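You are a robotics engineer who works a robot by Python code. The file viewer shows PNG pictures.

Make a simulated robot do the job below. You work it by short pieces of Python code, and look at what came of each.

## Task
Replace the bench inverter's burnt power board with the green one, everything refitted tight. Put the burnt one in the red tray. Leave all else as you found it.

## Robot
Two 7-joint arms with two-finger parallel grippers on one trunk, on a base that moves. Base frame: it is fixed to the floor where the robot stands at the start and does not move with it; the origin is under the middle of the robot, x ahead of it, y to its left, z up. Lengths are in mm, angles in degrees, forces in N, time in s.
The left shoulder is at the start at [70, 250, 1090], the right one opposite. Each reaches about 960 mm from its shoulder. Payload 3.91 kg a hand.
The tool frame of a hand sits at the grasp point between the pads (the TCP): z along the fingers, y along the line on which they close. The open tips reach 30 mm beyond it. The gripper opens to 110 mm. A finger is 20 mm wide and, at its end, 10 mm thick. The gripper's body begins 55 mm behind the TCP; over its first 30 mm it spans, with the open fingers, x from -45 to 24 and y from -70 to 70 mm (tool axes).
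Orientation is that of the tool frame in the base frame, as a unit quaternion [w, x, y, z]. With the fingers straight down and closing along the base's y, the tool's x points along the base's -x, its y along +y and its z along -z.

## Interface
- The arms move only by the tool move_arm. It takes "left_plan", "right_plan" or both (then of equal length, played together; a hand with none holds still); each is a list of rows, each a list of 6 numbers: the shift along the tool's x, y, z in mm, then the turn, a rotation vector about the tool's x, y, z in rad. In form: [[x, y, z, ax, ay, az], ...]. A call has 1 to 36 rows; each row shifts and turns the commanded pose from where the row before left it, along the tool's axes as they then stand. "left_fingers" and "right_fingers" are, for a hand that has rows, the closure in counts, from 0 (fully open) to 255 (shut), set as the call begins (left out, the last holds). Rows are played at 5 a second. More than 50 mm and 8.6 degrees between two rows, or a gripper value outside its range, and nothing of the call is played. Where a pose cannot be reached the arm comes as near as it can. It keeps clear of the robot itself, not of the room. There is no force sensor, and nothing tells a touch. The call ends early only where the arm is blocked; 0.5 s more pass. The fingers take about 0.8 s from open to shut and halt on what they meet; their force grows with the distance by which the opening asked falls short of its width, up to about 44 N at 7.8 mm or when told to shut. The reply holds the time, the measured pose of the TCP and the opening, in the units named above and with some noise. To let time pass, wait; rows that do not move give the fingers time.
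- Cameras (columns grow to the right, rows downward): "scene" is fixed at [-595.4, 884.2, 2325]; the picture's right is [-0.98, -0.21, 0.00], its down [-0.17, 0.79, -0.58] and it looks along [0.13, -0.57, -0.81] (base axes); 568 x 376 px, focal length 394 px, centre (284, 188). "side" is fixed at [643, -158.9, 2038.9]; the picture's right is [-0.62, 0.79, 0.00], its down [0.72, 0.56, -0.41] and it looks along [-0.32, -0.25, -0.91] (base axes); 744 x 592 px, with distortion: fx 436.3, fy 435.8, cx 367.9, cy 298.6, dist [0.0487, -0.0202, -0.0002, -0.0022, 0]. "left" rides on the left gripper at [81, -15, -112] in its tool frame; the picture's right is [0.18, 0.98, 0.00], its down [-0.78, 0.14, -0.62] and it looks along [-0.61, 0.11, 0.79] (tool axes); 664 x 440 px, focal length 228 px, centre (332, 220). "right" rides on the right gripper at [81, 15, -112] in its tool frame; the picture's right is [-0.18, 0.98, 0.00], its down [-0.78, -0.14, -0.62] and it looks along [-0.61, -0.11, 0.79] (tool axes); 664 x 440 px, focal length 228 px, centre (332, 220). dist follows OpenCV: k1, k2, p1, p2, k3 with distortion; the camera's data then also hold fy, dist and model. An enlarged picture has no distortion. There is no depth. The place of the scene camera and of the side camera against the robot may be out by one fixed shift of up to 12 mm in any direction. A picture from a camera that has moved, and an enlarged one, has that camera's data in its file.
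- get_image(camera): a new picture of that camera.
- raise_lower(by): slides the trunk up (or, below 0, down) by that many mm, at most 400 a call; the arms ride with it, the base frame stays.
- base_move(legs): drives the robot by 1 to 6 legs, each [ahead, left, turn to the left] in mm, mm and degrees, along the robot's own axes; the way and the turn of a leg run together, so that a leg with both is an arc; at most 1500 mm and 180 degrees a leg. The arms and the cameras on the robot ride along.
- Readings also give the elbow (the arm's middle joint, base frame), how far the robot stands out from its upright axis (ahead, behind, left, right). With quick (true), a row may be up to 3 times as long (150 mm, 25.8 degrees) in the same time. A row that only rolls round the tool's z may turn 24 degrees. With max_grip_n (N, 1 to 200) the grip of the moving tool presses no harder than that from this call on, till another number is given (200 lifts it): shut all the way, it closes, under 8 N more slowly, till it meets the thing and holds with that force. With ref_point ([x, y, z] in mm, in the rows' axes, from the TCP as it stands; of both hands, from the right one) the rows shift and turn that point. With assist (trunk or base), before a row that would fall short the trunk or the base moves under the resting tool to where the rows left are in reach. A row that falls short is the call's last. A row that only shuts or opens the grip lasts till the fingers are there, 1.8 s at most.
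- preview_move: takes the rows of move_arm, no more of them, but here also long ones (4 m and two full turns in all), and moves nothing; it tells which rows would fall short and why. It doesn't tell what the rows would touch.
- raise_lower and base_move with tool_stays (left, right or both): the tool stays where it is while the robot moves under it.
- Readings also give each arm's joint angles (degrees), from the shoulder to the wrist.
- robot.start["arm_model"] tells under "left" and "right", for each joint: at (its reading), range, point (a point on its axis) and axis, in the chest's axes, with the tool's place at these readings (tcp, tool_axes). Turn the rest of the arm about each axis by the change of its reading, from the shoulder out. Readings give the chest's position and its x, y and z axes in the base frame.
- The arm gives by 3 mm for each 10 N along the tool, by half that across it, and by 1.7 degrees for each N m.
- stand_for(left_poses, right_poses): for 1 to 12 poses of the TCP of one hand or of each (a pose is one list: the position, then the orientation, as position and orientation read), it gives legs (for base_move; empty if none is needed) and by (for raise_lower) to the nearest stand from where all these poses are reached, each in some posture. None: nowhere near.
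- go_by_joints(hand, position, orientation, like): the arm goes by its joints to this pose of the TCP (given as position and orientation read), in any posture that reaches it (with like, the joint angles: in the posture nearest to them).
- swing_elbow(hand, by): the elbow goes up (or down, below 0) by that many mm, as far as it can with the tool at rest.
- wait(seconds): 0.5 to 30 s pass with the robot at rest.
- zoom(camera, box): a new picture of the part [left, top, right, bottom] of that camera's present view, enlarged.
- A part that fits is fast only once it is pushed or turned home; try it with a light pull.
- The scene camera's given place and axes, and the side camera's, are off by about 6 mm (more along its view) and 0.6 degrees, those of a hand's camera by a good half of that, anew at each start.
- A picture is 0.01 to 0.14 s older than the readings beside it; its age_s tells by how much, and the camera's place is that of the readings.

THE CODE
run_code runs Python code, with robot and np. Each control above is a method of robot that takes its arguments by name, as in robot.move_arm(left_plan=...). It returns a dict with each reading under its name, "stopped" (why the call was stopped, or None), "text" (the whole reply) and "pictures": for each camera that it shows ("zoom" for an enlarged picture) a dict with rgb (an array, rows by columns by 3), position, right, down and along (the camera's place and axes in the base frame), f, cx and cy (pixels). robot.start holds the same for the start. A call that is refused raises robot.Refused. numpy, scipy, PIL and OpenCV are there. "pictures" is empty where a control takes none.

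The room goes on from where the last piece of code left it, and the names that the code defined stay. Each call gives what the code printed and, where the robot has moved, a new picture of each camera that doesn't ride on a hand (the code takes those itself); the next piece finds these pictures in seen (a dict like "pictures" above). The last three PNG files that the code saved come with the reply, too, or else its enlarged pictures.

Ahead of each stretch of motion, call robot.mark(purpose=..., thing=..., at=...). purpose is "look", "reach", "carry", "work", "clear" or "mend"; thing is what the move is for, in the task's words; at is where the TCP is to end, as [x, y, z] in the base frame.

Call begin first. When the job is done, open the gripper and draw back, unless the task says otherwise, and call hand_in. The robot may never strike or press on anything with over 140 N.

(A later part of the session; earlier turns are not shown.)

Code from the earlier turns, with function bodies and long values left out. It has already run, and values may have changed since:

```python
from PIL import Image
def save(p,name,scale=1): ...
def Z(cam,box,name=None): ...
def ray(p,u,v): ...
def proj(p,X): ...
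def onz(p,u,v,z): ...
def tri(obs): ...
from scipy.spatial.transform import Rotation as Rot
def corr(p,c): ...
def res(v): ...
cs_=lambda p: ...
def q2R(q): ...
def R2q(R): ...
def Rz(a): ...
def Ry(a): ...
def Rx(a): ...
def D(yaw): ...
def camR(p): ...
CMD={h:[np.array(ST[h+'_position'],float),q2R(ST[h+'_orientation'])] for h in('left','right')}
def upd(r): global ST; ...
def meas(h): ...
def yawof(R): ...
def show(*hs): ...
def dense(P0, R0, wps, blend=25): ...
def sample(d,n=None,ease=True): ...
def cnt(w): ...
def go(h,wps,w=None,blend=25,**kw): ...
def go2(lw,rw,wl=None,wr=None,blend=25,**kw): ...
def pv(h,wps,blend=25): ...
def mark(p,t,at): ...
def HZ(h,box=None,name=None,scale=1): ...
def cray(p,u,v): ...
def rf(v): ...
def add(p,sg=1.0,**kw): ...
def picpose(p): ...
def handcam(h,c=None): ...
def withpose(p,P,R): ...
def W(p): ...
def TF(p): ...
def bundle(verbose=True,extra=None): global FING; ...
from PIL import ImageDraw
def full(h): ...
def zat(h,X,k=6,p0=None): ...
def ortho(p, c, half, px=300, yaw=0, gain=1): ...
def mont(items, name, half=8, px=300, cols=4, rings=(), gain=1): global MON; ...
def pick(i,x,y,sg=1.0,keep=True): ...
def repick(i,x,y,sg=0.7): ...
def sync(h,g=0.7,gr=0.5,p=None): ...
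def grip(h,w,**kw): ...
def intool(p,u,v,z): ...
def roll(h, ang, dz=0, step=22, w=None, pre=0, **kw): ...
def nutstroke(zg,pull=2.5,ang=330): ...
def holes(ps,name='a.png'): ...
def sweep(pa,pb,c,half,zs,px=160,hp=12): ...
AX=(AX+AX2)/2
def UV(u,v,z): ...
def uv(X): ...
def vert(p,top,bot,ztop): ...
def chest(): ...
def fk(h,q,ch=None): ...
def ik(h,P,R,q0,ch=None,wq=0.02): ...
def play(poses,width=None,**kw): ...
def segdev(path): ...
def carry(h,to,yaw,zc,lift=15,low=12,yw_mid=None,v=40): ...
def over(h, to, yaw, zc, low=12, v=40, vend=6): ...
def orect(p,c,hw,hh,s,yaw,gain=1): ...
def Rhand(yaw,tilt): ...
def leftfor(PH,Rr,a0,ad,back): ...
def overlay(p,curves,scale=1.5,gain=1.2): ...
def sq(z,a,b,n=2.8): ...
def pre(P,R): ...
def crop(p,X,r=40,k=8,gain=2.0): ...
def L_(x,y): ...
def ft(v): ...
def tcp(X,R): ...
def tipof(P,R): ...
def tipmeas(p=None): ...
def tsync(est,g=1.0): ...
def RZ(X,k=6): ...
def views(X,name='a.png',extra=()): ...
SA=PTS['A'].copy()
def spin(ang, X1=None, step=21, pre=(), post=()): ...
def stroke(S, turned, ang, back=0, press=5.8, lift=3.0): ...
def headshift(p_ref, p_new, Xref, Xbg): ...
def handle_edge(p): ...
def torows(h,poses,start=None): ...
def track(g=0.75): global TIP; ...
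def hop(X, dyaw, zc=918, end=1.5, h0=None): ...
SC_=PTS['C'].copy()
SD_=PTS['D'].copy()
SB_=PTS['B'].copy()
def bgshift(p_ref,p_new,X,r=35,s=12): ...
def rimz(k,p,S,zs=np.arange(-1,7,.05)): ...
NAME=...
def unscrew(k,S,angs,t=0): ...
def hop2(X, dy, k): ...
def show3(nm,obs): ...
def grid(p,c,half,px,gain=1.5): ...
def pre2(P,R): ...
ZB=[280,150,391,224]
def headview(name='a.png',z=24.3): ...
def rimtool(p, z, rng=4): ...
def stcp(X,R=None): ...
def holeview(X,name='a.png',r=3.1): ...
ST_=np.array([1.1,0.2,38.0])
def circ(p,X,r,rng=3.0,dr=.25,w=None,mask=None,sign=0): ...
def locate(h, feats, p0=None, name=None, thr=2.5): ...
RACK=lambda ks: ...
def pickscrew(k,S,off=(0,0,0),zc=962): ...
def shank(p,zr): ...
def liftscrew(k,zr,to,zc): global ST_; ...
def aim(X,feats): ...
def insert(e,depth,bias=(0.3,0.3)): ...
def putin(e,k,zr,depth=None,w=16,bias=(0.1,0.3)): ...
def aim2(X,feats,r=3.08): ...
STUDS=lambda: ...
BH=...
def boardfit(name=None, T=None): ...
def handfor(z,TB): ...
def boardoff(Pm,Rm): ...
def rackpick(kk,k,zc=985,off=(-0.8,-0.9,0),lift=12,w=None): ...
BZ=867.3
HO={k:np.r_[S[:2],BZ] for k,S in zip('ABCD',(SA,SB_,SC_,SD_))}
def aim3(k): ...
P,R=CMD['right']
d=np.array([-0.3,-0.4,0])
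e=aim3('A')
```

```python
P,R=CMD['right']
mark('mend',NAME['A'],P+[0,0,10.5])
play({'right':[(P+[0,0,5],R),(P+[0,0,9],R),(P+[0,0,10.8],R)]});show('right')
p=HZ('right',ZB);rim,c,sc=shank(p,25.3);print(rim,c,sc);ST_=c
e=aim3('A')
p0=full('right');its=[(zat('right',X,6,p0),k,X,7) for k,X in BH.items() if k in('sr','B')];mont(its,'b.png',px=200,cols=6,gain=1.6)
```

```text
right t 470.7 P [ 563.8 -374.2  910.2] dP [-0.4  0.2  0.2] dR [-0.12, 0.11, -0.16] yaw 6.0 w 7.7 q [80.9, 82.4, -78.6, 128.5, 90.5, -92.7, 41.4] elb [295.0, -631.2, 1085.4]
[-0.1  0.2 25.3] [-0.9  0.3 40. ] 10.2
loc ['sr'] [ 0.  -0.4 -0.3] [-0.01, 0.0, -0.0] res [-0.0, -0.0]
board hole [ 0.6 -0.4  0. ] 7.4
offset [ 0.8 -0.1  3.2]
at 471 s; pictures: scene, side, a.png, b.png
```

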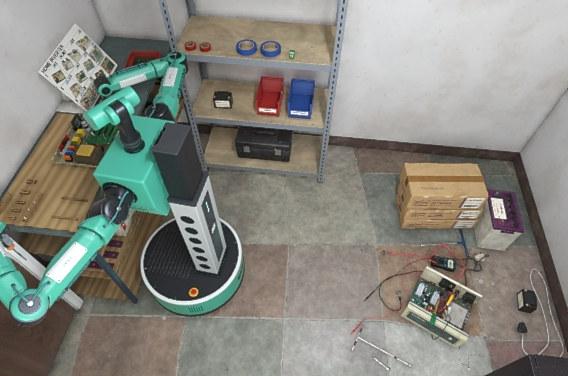

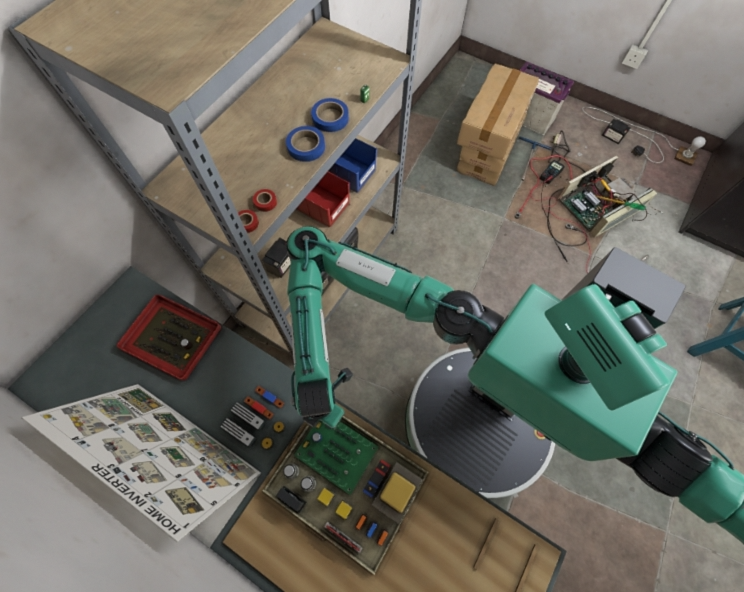

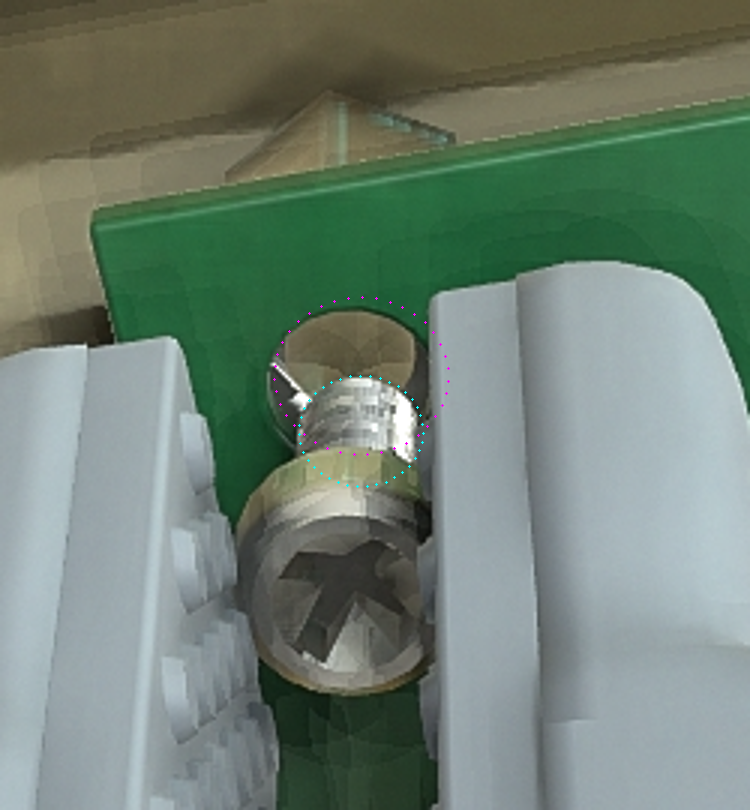

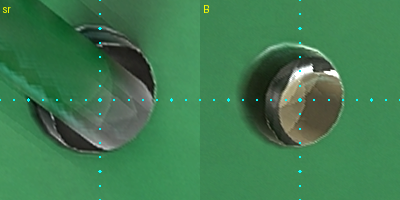

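```python
import inspect
np.set_printoptions(precision=2,suppress=True)
print(ST_,HO,ZB,NAME);show('right')
p=holeview(HO['A'],'a.png');full('right');HZ('right',None,'b.png',1.5)
```

```text
[-0.85  0.35 40.  ] {'A': array([ 563.44, -373.95,  867.3 ]), 'B': array([ 546.99, -222.49,  867.3 ]), 'C': array([ 674.84, -361.84,  867.3 ]), 'D': array([ 658.51, -210.54,  867.3 ])} [280, 150, 391, 224] {'A': 'screw at the near right corner', 'B': 'screw at the near left corner', 'C': 'screw at the far right corner', 'D': 'screw at the far left corner'}
right t 470.7 P [ 563.8 -374.2  910.2] dP [-0.42  0.18  0.2 ] dR [-0.12, 0.11, -0.16] yaw 6.0 w 7.7 q [80.9, 82.4, -78.6, 128.5, 90.5, -92.7, 41.4] elb [295.0, -631.2, 1085.4]
at 471 s; pictures: a.png, b.png
```

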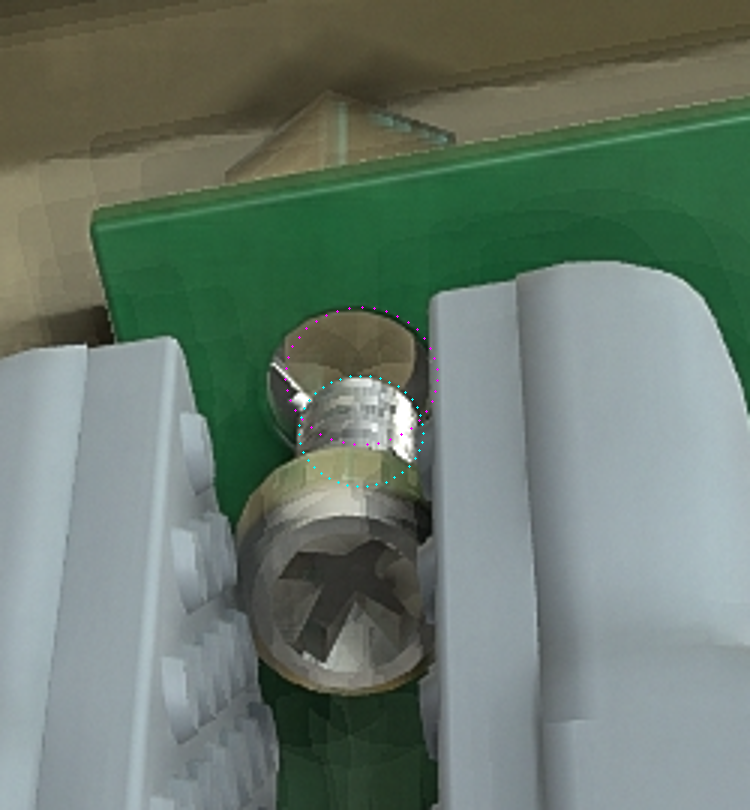

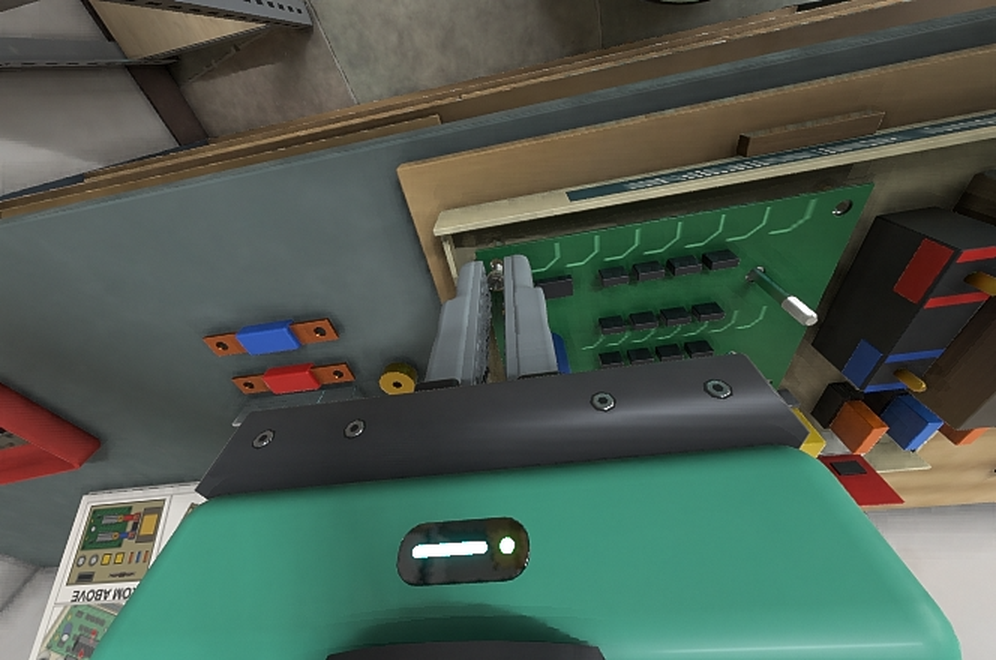

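```python
def holetool(zt,guess=None,r=3.5,name='a.png'):
    p=HZ('right',ZB);q=TF(p)
    g=np.array([ST_[0],ST_[1],zt]) if guess is None else guess
    c,sc=circ(p,g,r,rng=1.8,w=q,mask=lambda t:(np.cos(t)>0.0)&(np.sin(t)<0.75),dr=.2)
    t=np.linspace(0,2*np.pi,40);ci=np.stack([np.cos(t),np.sin(t),0*t],1)
    box=(190,30,440,300);im=Image.fromarray(np.clip(p['rgb']*1.4,0,255).astype(np.uint8)).crop(box).resize((750,810),Image.BICUBIC);dr=ImageDraw.Draw(im)
    for cc,col in ((proj(q,c+ci*r),(255,0,255)),(proj(q,ST_+ci*2.5),(0,255,255))):
        for x,y in (cc-box[:2])*3: dr.ellipse([x-1,y-1,x+1,y+1],fill=col)
    im.save(name);return c,round(sc,1)
P,R=picpose(full('right'));print(P)
zt=P[2]-867.3
c,sc=holetool(zt,name='b.png');print(c,sc,'point',ST_)
d=R@(c-ST_);print('hole - point',d)
ax=ST_-np.array([-0.1,0.2,25.3]);ax/=np.linalg.norm(ax)
P0,R0=CMD['right']
rv=np.cross(R0@ax,[0,0,-1.]);R1=Rot.from_rotvec(rv*0.8).as_matrix()@R0
pt=P0+R0@ST_+[d[0]*.7,d[1]*.7,d[2]+1.0]
P1=pt-R1@ST_
print(P1-P0,np.degrees(rv))
if sc>3 and np.hypot(d[0],d[1])<1.5:
    mark('carry',NAME['A'],stcp(np.r_[HO['A'][:2],860.4]))
    Rm=Rot.from_rotvec(rv*0.4).as_matrix()@R0
    play({'right':[((P0+P1)/2,Rm),(P1,R1)]});show('right')
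    P,R=picpose(full('right'));pz=(P+R@ST_)[2];print('point z',pz)
    c,sc=holetool(ST_[2]+pz-867.3);print(c,sc,R@(c-ST_))
```

```text
[ 563.44 -373.96  910.82]
[-0.7  -0.05 43.52] 7.3 point [-0.85  0.35 40.  ]
hole - point [-0.11 -0.42 -3.52]
[ 1.51  0.2  -2.51] [-0.89  2.84  0.  ]
right t 471.5 P [ 566.6 -373.3  907.6] dP [0.87 0.87 0.11] dR [0.12, 0.11, -0.28] yaw 5.8 w 7.7 q [80.8, 81.1, -78.8, 127.1, 91.4, -94.5, 41.4] elb [302.4, -628.5, 1081.5]
point z 868.1308555586231
[-0.2   0.25 40.83] 8.2 [-0.67 -0.17 -0.8 ]
at 472 s; pictures: scene, side, b.png, a.png
```

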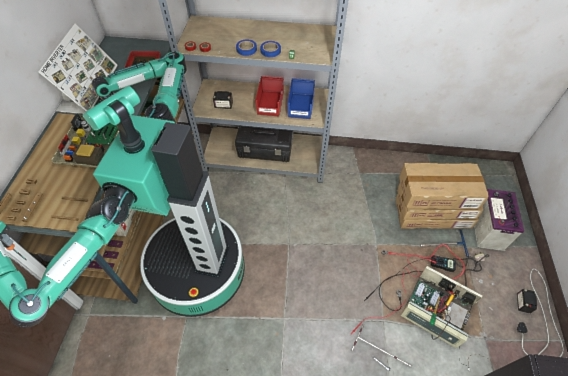

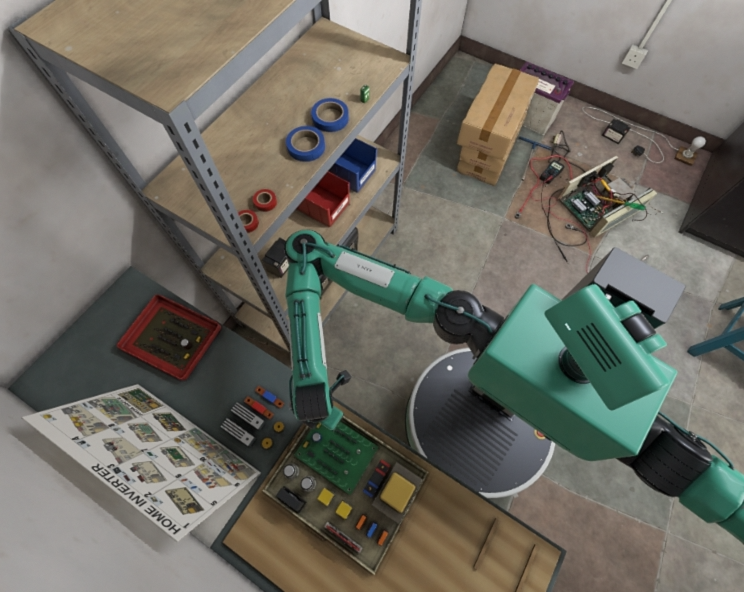

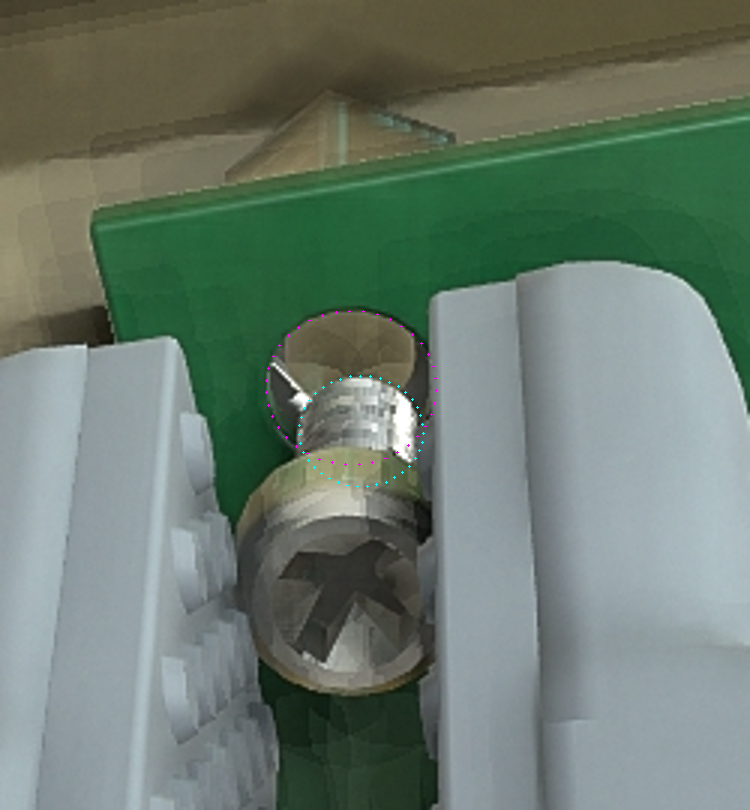

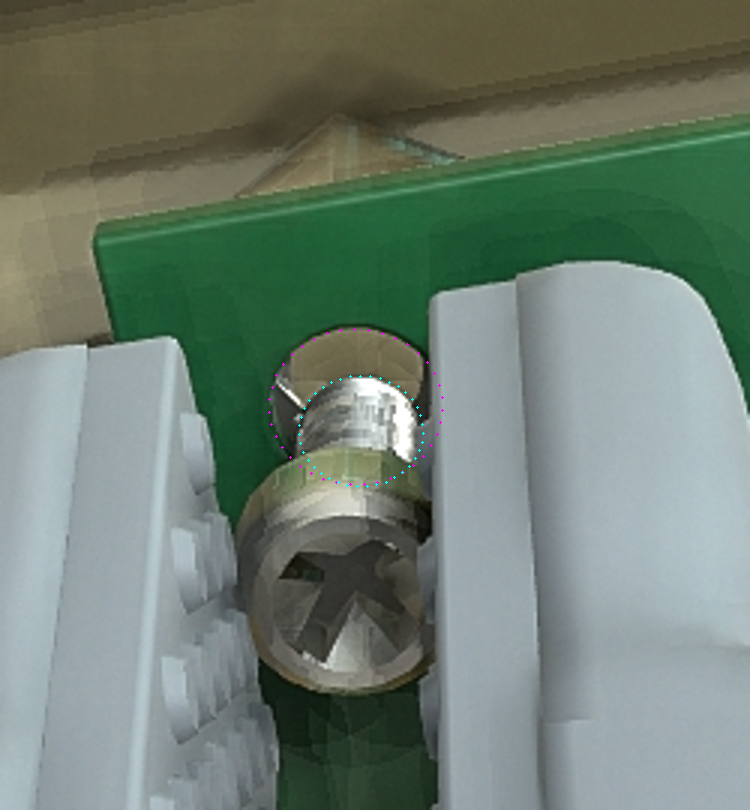

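```python
def hmeas(name='a.png'):
    P,R=picpose(full('right'));pz=(P+R@ST_)[2]
    c,sc=holetool(ST_[2]+pz-867.3,name=name);d=R@(c-ST_);print('point z %.1f'%pz,'sc',sc,'hole-point',d);return d
def nudge(*ds):
    P,R=CMD['right'];play({'right':[(P+np.array(d,float),R) for d in ds]});show('right')
nudge([-0.6,-0.15,-0.4],[-0.6,-0.15,-1.8]);d=hmeas()
```

```text
right t 472.3 P [ 564.6 -373.6  905.8] dP [-0.53  0.72  0.11] dR [0.12, 0.11, -0.28] yaw 5.8 w 7.7 q [80.6, 81.3, -78.8, 127.2, 91.3, -94.3, 41.2] elb [304.7, -629.0, 1083.7]
point z 866.6 sc 8.4 hole-point [0.21 0.23 0.72]
at 472 s; pictures: scene, side, a.png
```

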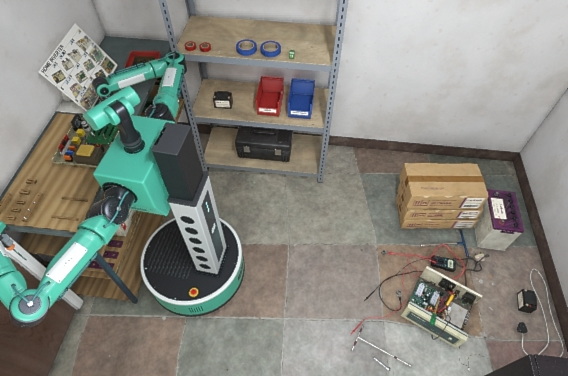

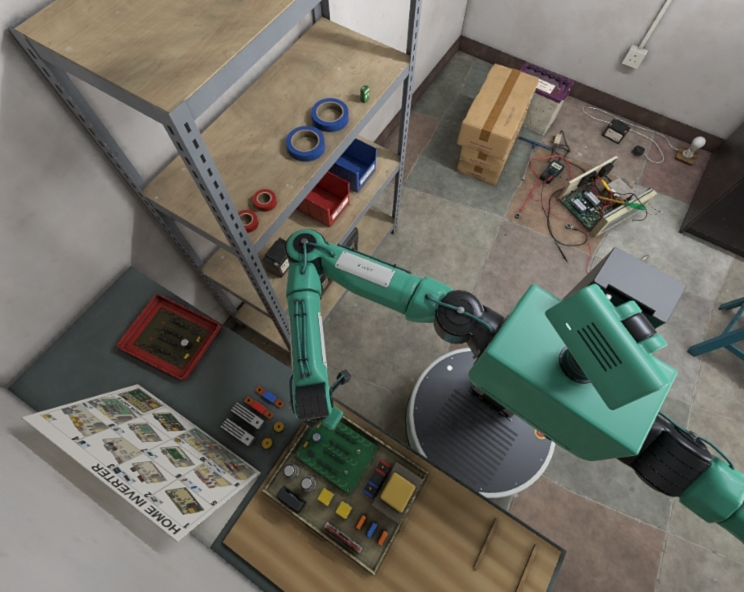

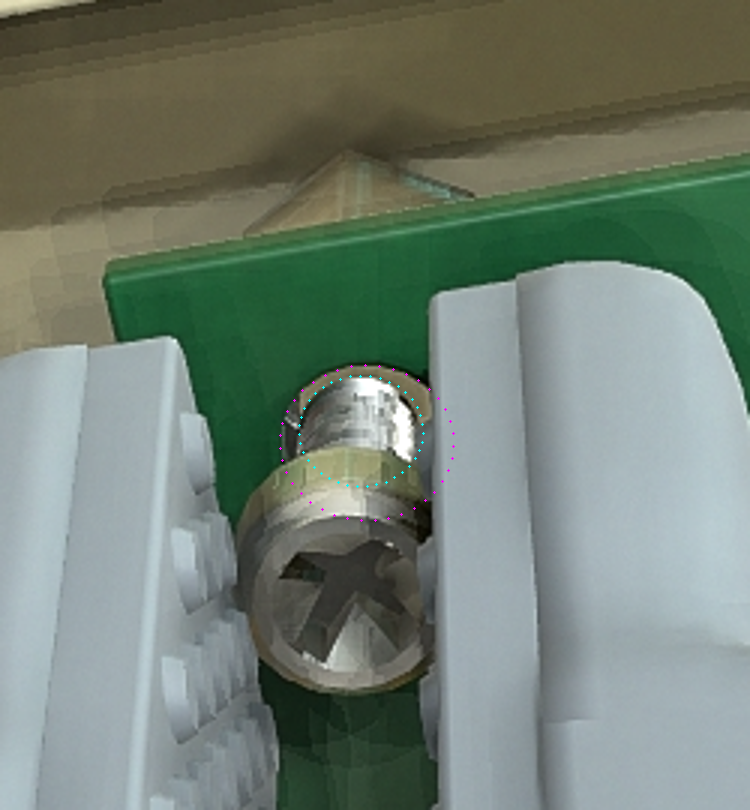

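```python
def rimnow(z=25.3): return rimtool(HZ('right',ZB),z)[0]
r0=rimnow()
nudge([0.1,0.1,-1.5],[0.1,0.1,-3.0])
def short(): 
    P=picpose(full('right'))[0];return P[2]-CMD['right'][0][2]
s=short();r1=rimnow();print('short',s,r1-r0)
if s<1.2 and np.linalg.norm(r1-r0)<0.5:
    nudge([0,0,-1.7],[0,0,-3.2]);s=short();r1=rimnow();print('short',s,r1-r0)
p=headview('a.png')
```

```text
right t 477.1 P [ 565.1 -373.7  902.2] dP [-0.13  0.52 -0.49] dR [0.12, 0.11, -0.28] yaw 5.8 w 7.7 q [80.2, 81.1, -79.0, 127.1, 90.9, -94.0, 41.3] elb [304.2, -629.7, 1078.4]
short 0.03532537673436309 [0. 0. 0.]
right t 479.2 P [ 564.5 -373.   900.8] dP [-0.73  1.22  1.31] dR [0.23, 0.23, -0.16] yaw 6.0 w 7.7 q [79.9, 81.1, -79.2, 127.1, 90.7, -93.7, 41.2] elb [304.2, -629.7, 1078.4]
short 2.0080559947926986 [0.15 0.15 0.  ]
at 480 s; pictures: scene, side, a.png
```

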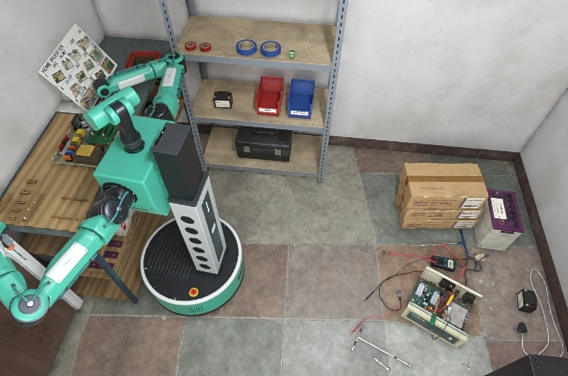

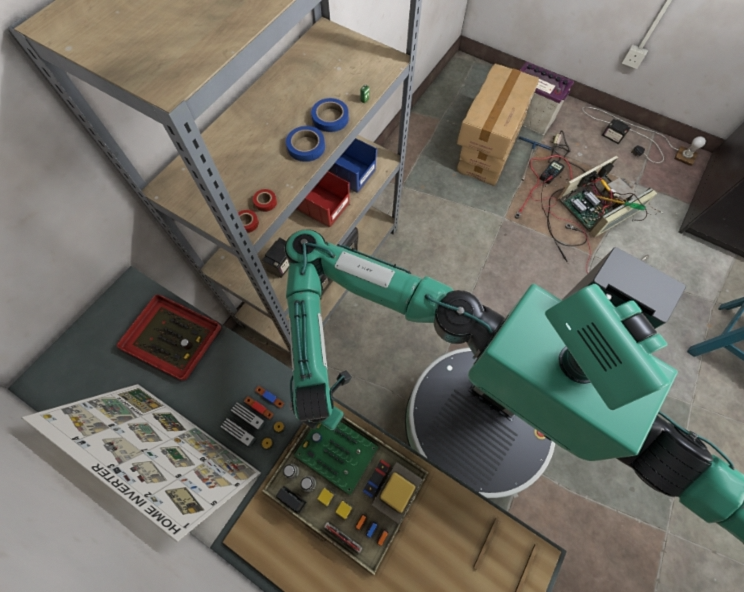

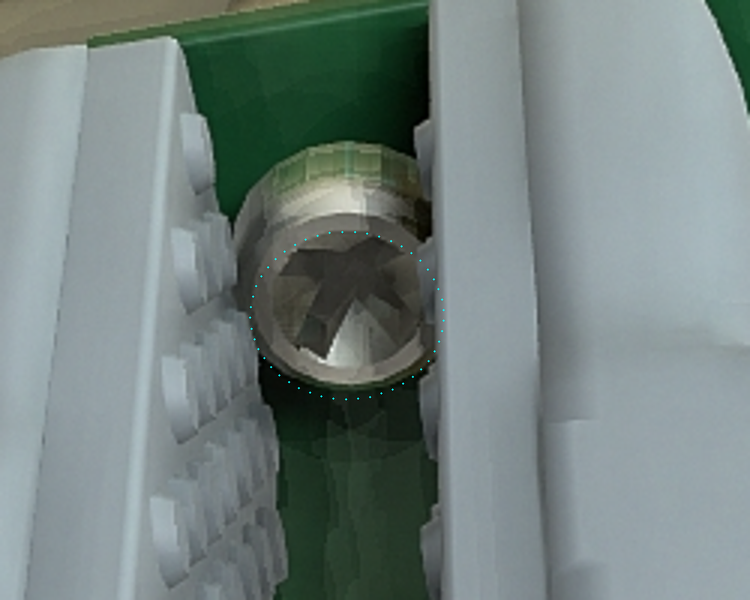

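```python
mark('clear',NAME['A'],CMD['right'][0]+[0,0,40])
P,R=CMD['right'];play({'right':[(P+[0,0,1.5],R)]*2},{'right':14});show('right')
p=headview('a.png',25.5);r=rimtool(p,25.5);print(r)
Pm,Rm=picpose(p);print('rim world',Pm+Rm@r[0],HO['A'])
```

```text
right t 480.4 P [ 566.9 -373.4  899.3] dP [ 1.67  0.82 -1.69] dR [0.25, -0.12, -0.28] yaw 5.8 w 14.0 q [79.9, 81.3, -79.1, 127.3, 90.6, -93.4, 41.2] elb [303.7, -629.4, 1080.3]
(array([ 1.4,  0.2, 25.5]), 11.3)
rim world [ 564.16 -373.54  874.88] [ 563.44 -373.95  867.3 ]
at 480 s; pictures: scene, side, a.png
```

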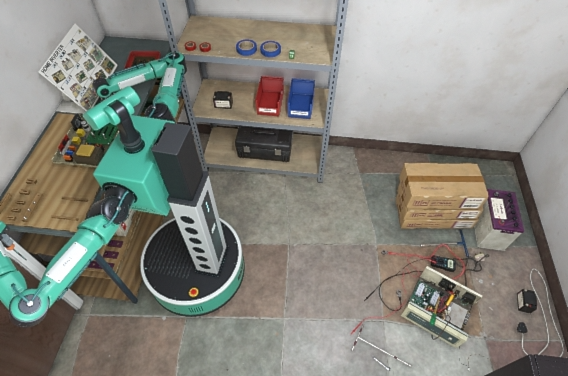

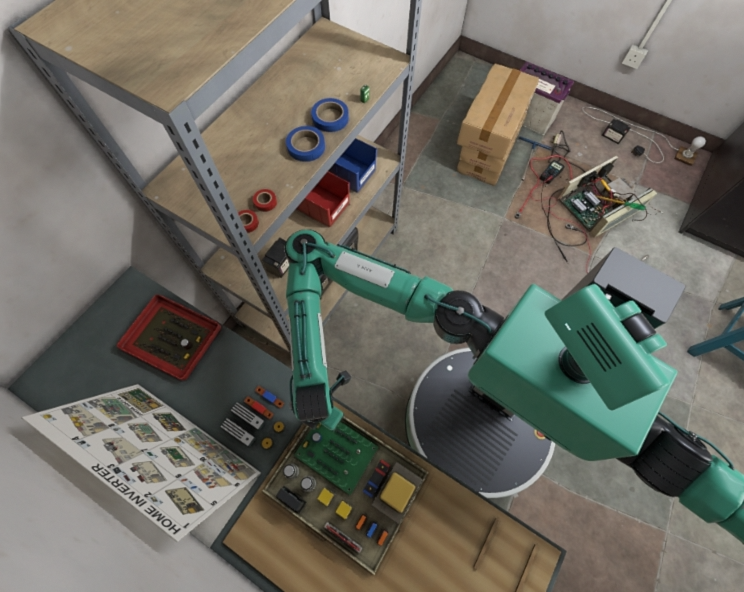

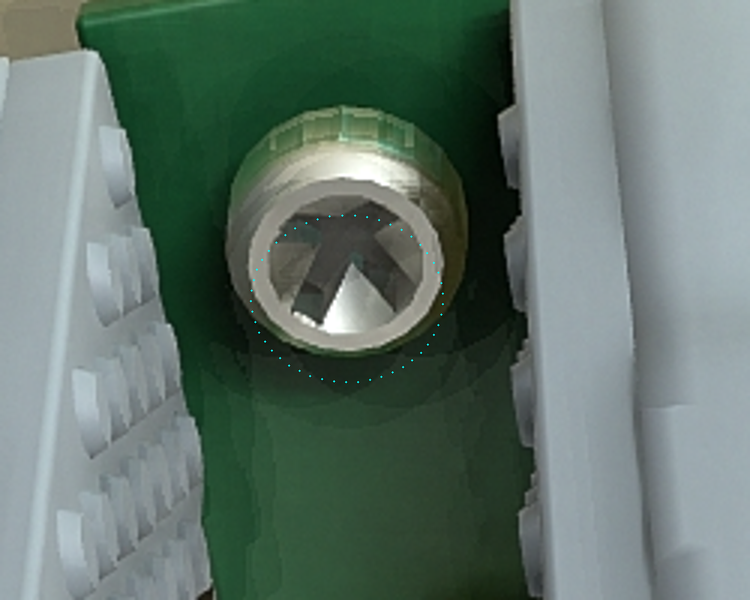

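```python
r=rackpick('k2','C',zc=985,off=(0.6,-0.7,0),w=16)
```

```text
right t 486.7 P [705.8 175.2 891.8] dP [ 1.11  0.43 -0.8 ] dR [0.0, 0.0, -0.28] yaw 5.8 w 16.1 q [87.5, -3.4, -87.4, 74.6, 86.6, -91.8, 73.4] elb [612.0, -186.5, 1073.1]
[ 1.62 -0.19 30.53] (array([ 1.55,  0.95, 25.3 ]), 12.0)
at 487 s; pictures: scene, side, a.png
```

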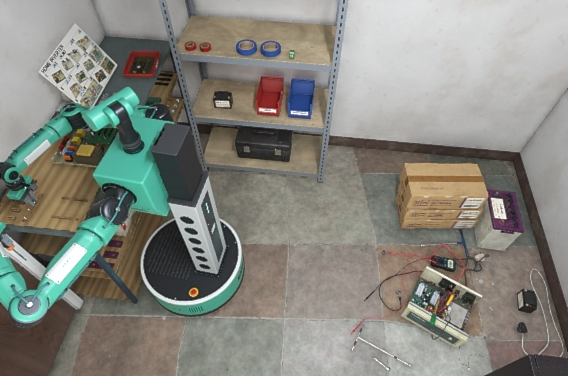

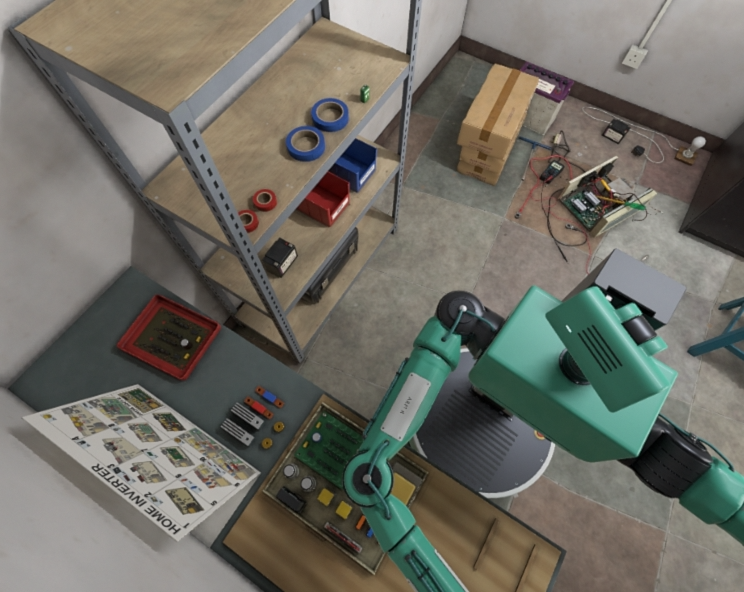

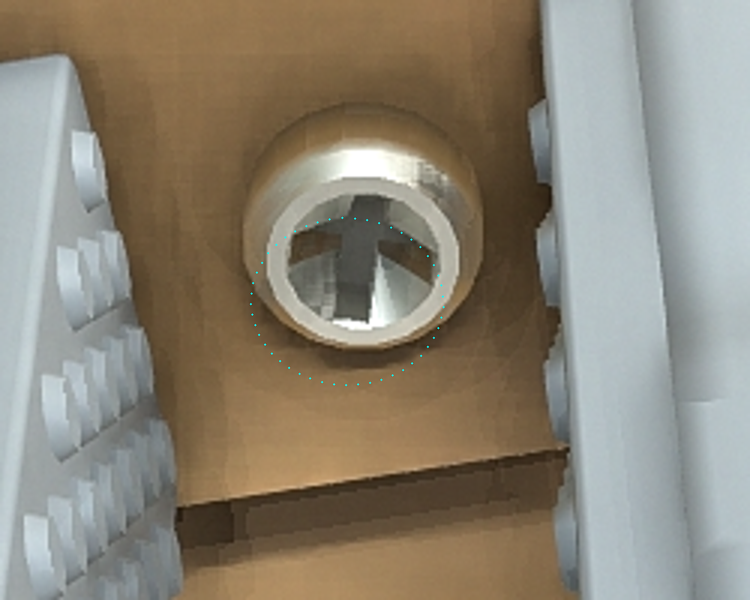

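```python
liftscrew('C',25.4,HO['C']+[0,-0.6,3.0],988)
d=hmeas()
```

```text
w 7.6
right t 496.0 P [ 676.9 -361.9  909.7] dP [ 0.35  0.56 -0.7 ] dR [-0.13, 0.22, -0.28] yaw 5.8 w 7.8 q [82.2, 68.2, -79.0, 110.2, 88.5, -94.5, 37.2] elb [391.3, -601.3, 1075.2]
rim [ 1.7  0.2 25.4] [ 1.55  0.35 25.4 ] shank [ 1.75  0.45 40.1 ] 13.8
point z 870.5 sc 7.2 hole-point [ 2.02  0.8  -3.16]
at 496 s; pictures: scene, side, a.png
```

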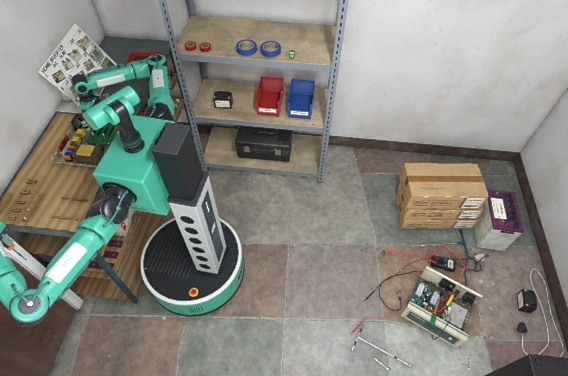

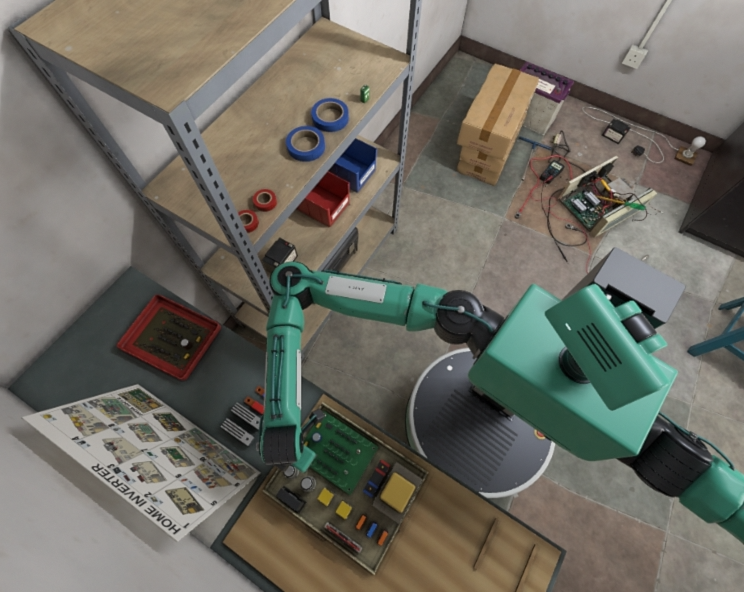

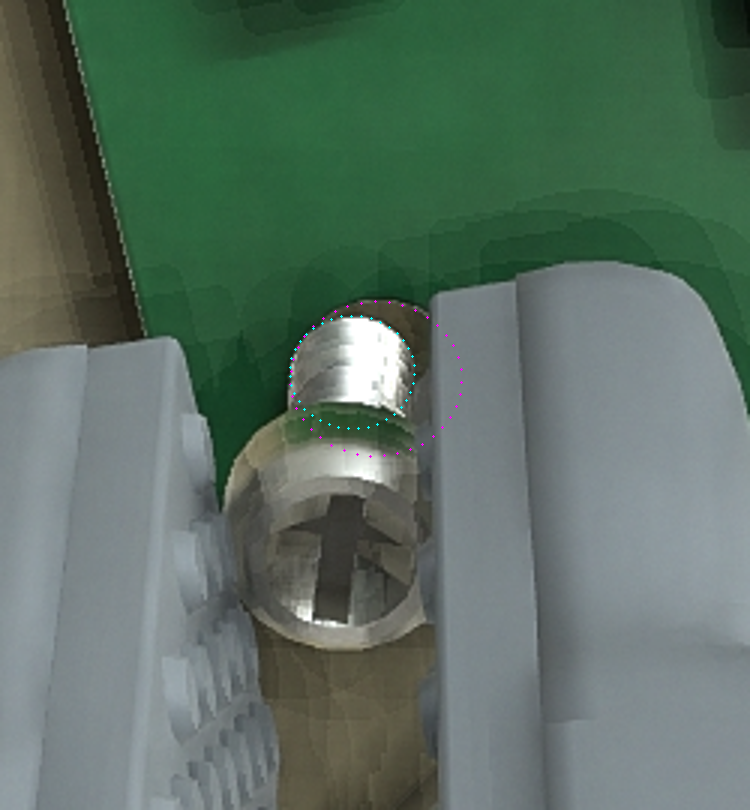

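```python
P,R=picpose(full('right'));zt=P[2]-867.3
c,sc=holetool(zt,guess=np.array([0,1.3,zt]),name='b.png');d=R@(c-ST_);print(c,sc,d)
assert sc>5 and np.hypot(d[0],d[1])<3
nudge([d[0]*.6,d[1]*.6,-1.0],[d[0]*.85,d[1]*.85,d[2]+0.9]);d=hmeas()
```

```text
[-0.95  0.65 43.25] 8.8 [ 2.65  0.47 -3.16]
right t 496.6 P [ 678.5 -360.8  908.8] dP [-0.31  1.26  0.66] dR [-0.13, 0.22, -0.28] yaw 5.8 w 7.8 q [82.0, 67.8, -79.1, 109.8, 88.3, -94.4, 37.1] elb [392.5, -598.6, 1070.7]
point z 868.6 sc 8.9 hole-point [ 1.81 -0.07 -1.31]
at 497 s; pictures: scene, side, b.png, a.png
```

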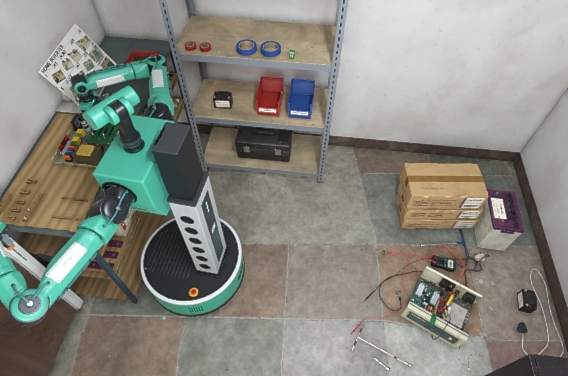

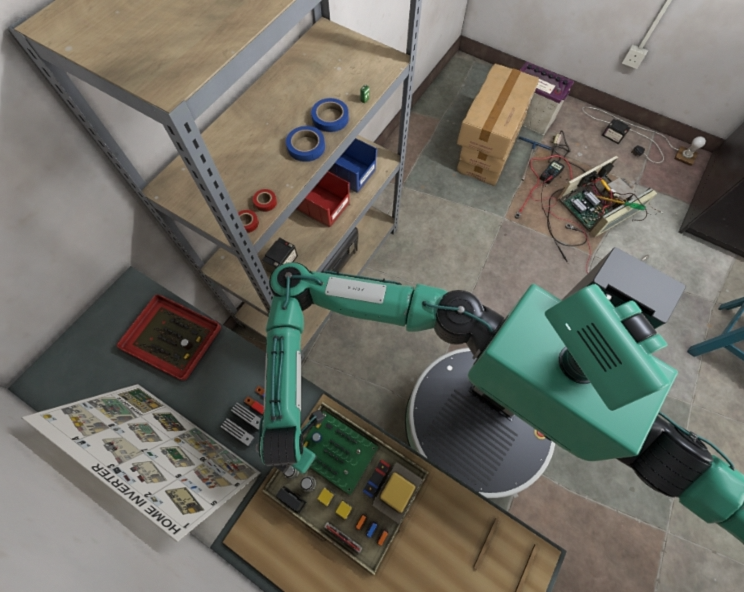

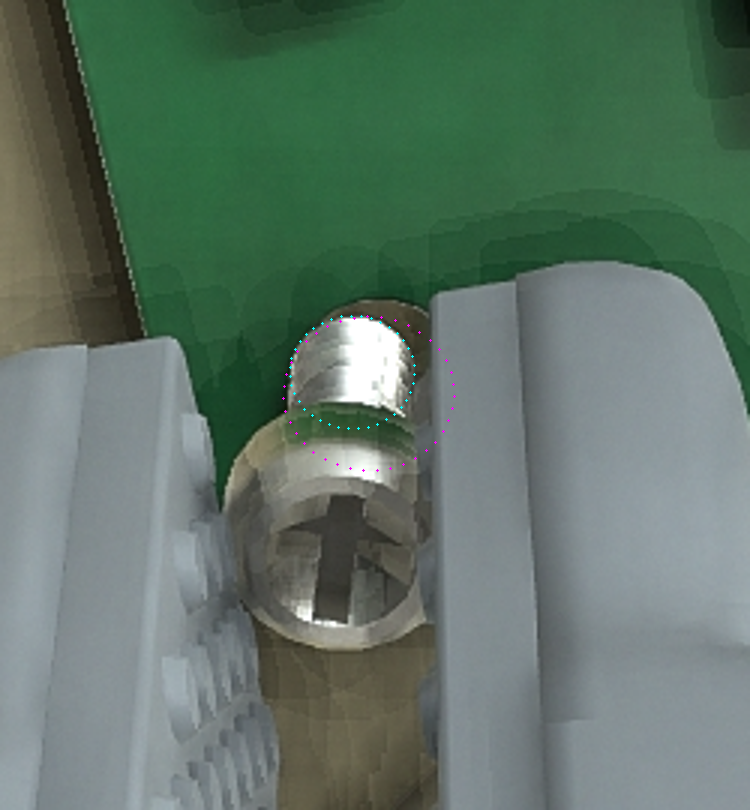

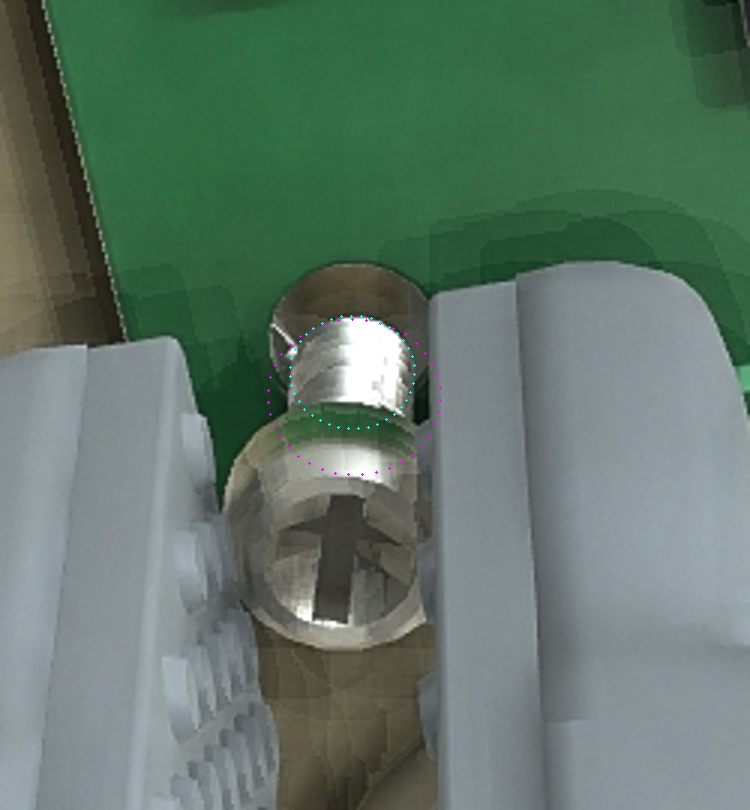

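```python
def holetool(zt,guess=None,r=3.5,name='a.png'):
    p=HZ('right',ZB);q=TF(p);rgb=p['rgb'].astype(np.float32)
    gn=np.clip((rgb[...,1]-rgb[...,0])/(rgb[...,1]+5)/.35,0,1)*100
    pg=dict(p);pg['rgb']=np.dstack([gn]*3)
    g=np.array([ST_[0],ST_[1],zt]) if guess is None else guess
    c,sc=circ(pg,g,r,rng=3.0,w=q,mask=lambda t:(np.cos(t)>0.0)&(np.sin(t)<0.7),dr=.25,sign=1)
    t=np.linspace(0,2*np.pi,40);ci=np.stack([np.cos(t),np.sin(t),0*t],1)
    box=(190,30,440,300);im=Image.fromarray(np.clip(p['rgb']*1.4,0,255).astype(np.uint8)).crop(box).resize((750,810),Image.BICUBIC);dr=ImageDraw.Draw(im)
    for cc,col in ((proj(q,c+ci*r),(255,0,255)),(proj(q,ST_+ci*2.5),(0,255,255))):
        for x,y in (cc-box[:2])*3: dr.ellipse([x-1,y-1,x+1,y+1],fill=col)
    im.save(name);return c,round(sc,1)
d=hmeas()
```

```text
point z 868.6 sc 12.8 hole-point [-0.63  0.23 -1.3 ]
at 497 s; pictures: a.png
```

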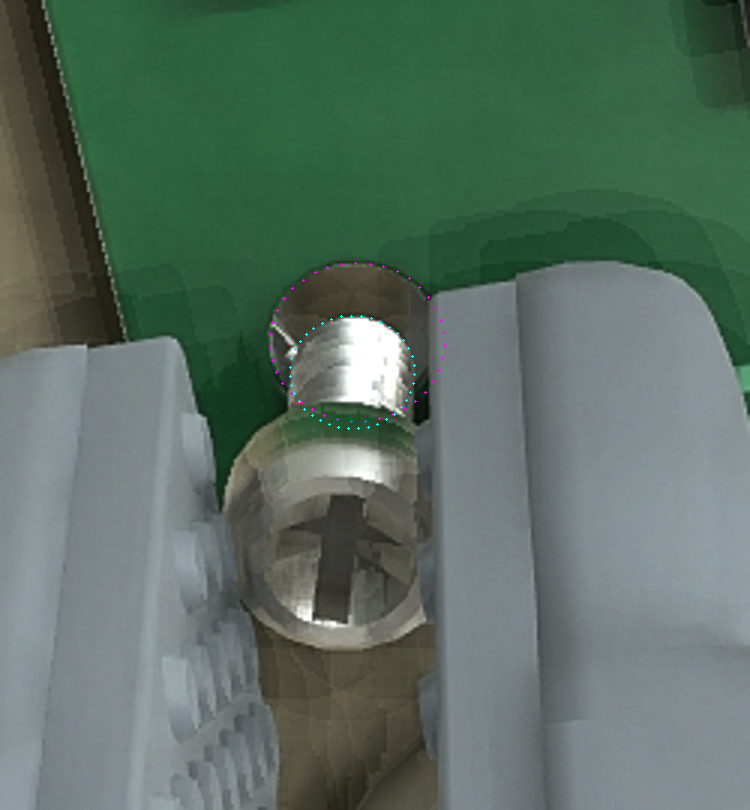

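```python
def goin(d,k,g=0.75):
    r0=rimnow(ST_[2]-14.7)
    nudge([d[0]*g,d[1]*g,d[2]+0.6],[d[0]*g,d[1]*g,d[2]-0.8],[d[0]*g,d[1]*g,d[2]-2.2],[d[0]*g,d[1]*g,d[2]-3.6])
    s=short();r1=rimnow(ST_[2]-14.7);print('short',s,r1-r0)
    if s<1.3 and np.linalg.norm(r1-r0)<0.6:
        pz=picpose(full('right'))[0][2]-ST_[2];dz=860.6-pz;print('pz',pz)
        nudge([0,0,dz/2],[0,0,dz]);s=short();r1=rimnow(ST_[2]-14.7);print('short',s,r1-r0,'pz',picpose(full('right'))[0][2]-ST_[2])
    headview('b.png')
goin(d,'C')
```

```text
right t 497.5 P [ 678.6 -360.8  907.8] dP [0.26 1.09 4.56] dR [-0.11, -0.01, -0.39] yaw 5.7 w 7.8 q [81.8, 67.8, -79.1, 109.8, 88.1, -94.2, 37.1] elb [392.1, -595.6, 1071.9]
short 4.518194189072915 [0. 0. 0.]
at 498 s; pictures: scene, side, b.png
```

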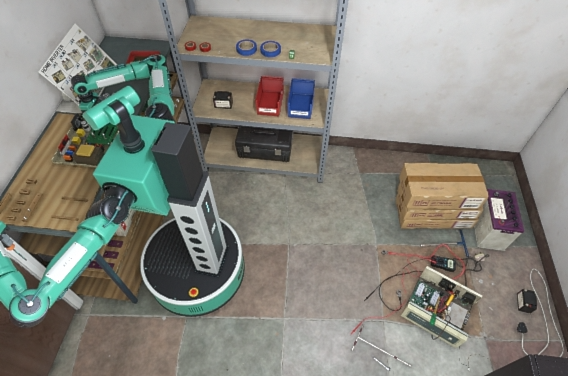

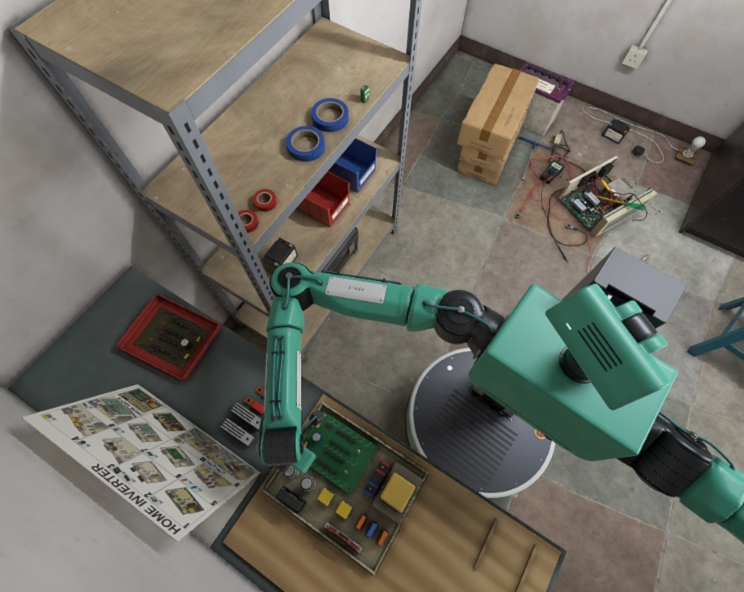

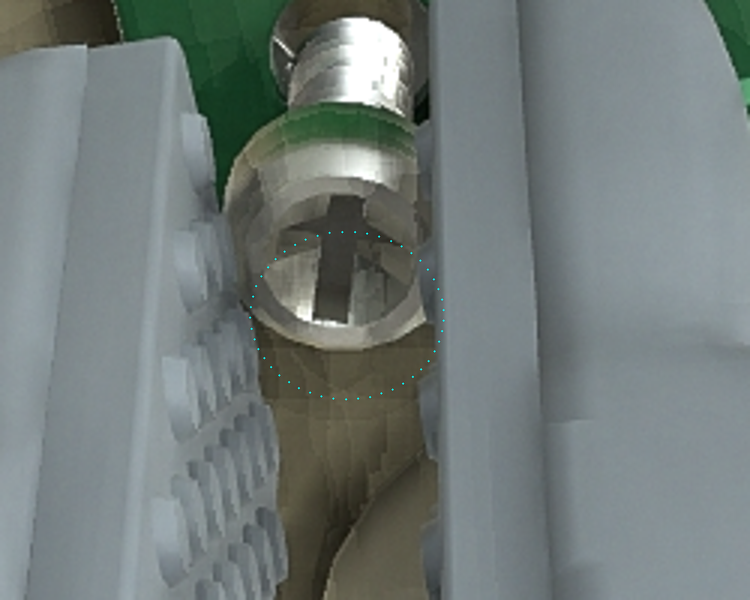

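```python
d=hmeas();c,sc=holetool(ST_[2]);print(c,ST_)
```

```text
point z 867.7 sc 12.8 hole-point [-0.53  0.25 -0.38]
[ 2.4  0.8 40.1] [ 1.75  0.45 40.1 ]
at 498 s; pictures: a.png
```

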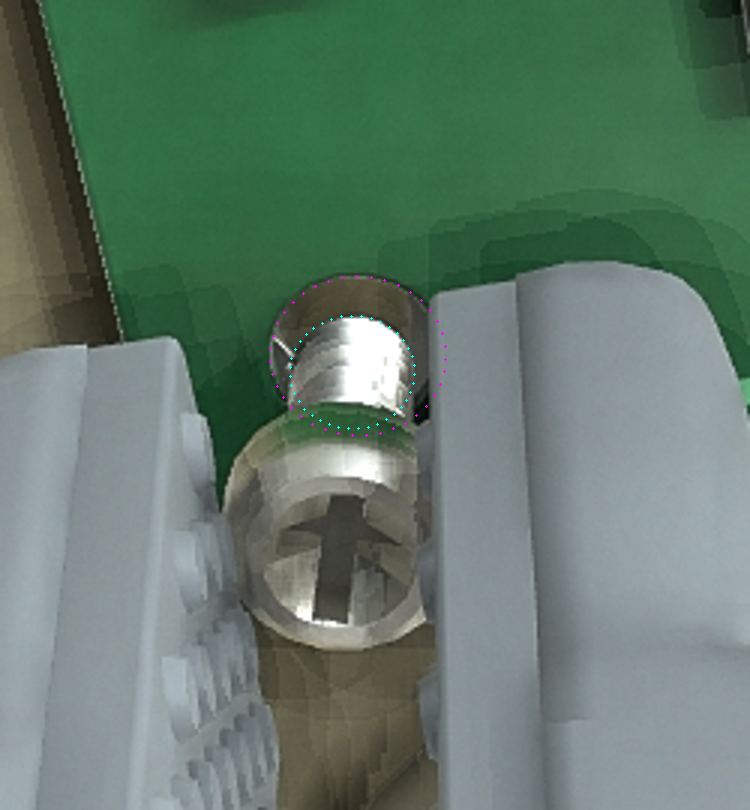

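```python
mark('mend',NAME['C'],stcp(np.r_[HO['C'][:2],860.4]))
nudge([0,0,3.6],[-0.9,0.25,3.6]);print(short());d=hmeas()
```

```text
right t 498.9 P [ 676.7 -362.3  907.3] dP [-0.74 -0.66  0.46] dR [-0.01, 0.23, -0.28] yaw 5.8 w 7.8 q [81.8, 67.9, -79.1, 110.0, 88.2, -94.2, 37.1] elb [392.8, -595.8, 1072.6]
0.602108405729723
point z 867.3 sc 12.6 hole-point [ 0.76  0.43 -0.05]
at 499 s; pictures: scene, side, a.png
```

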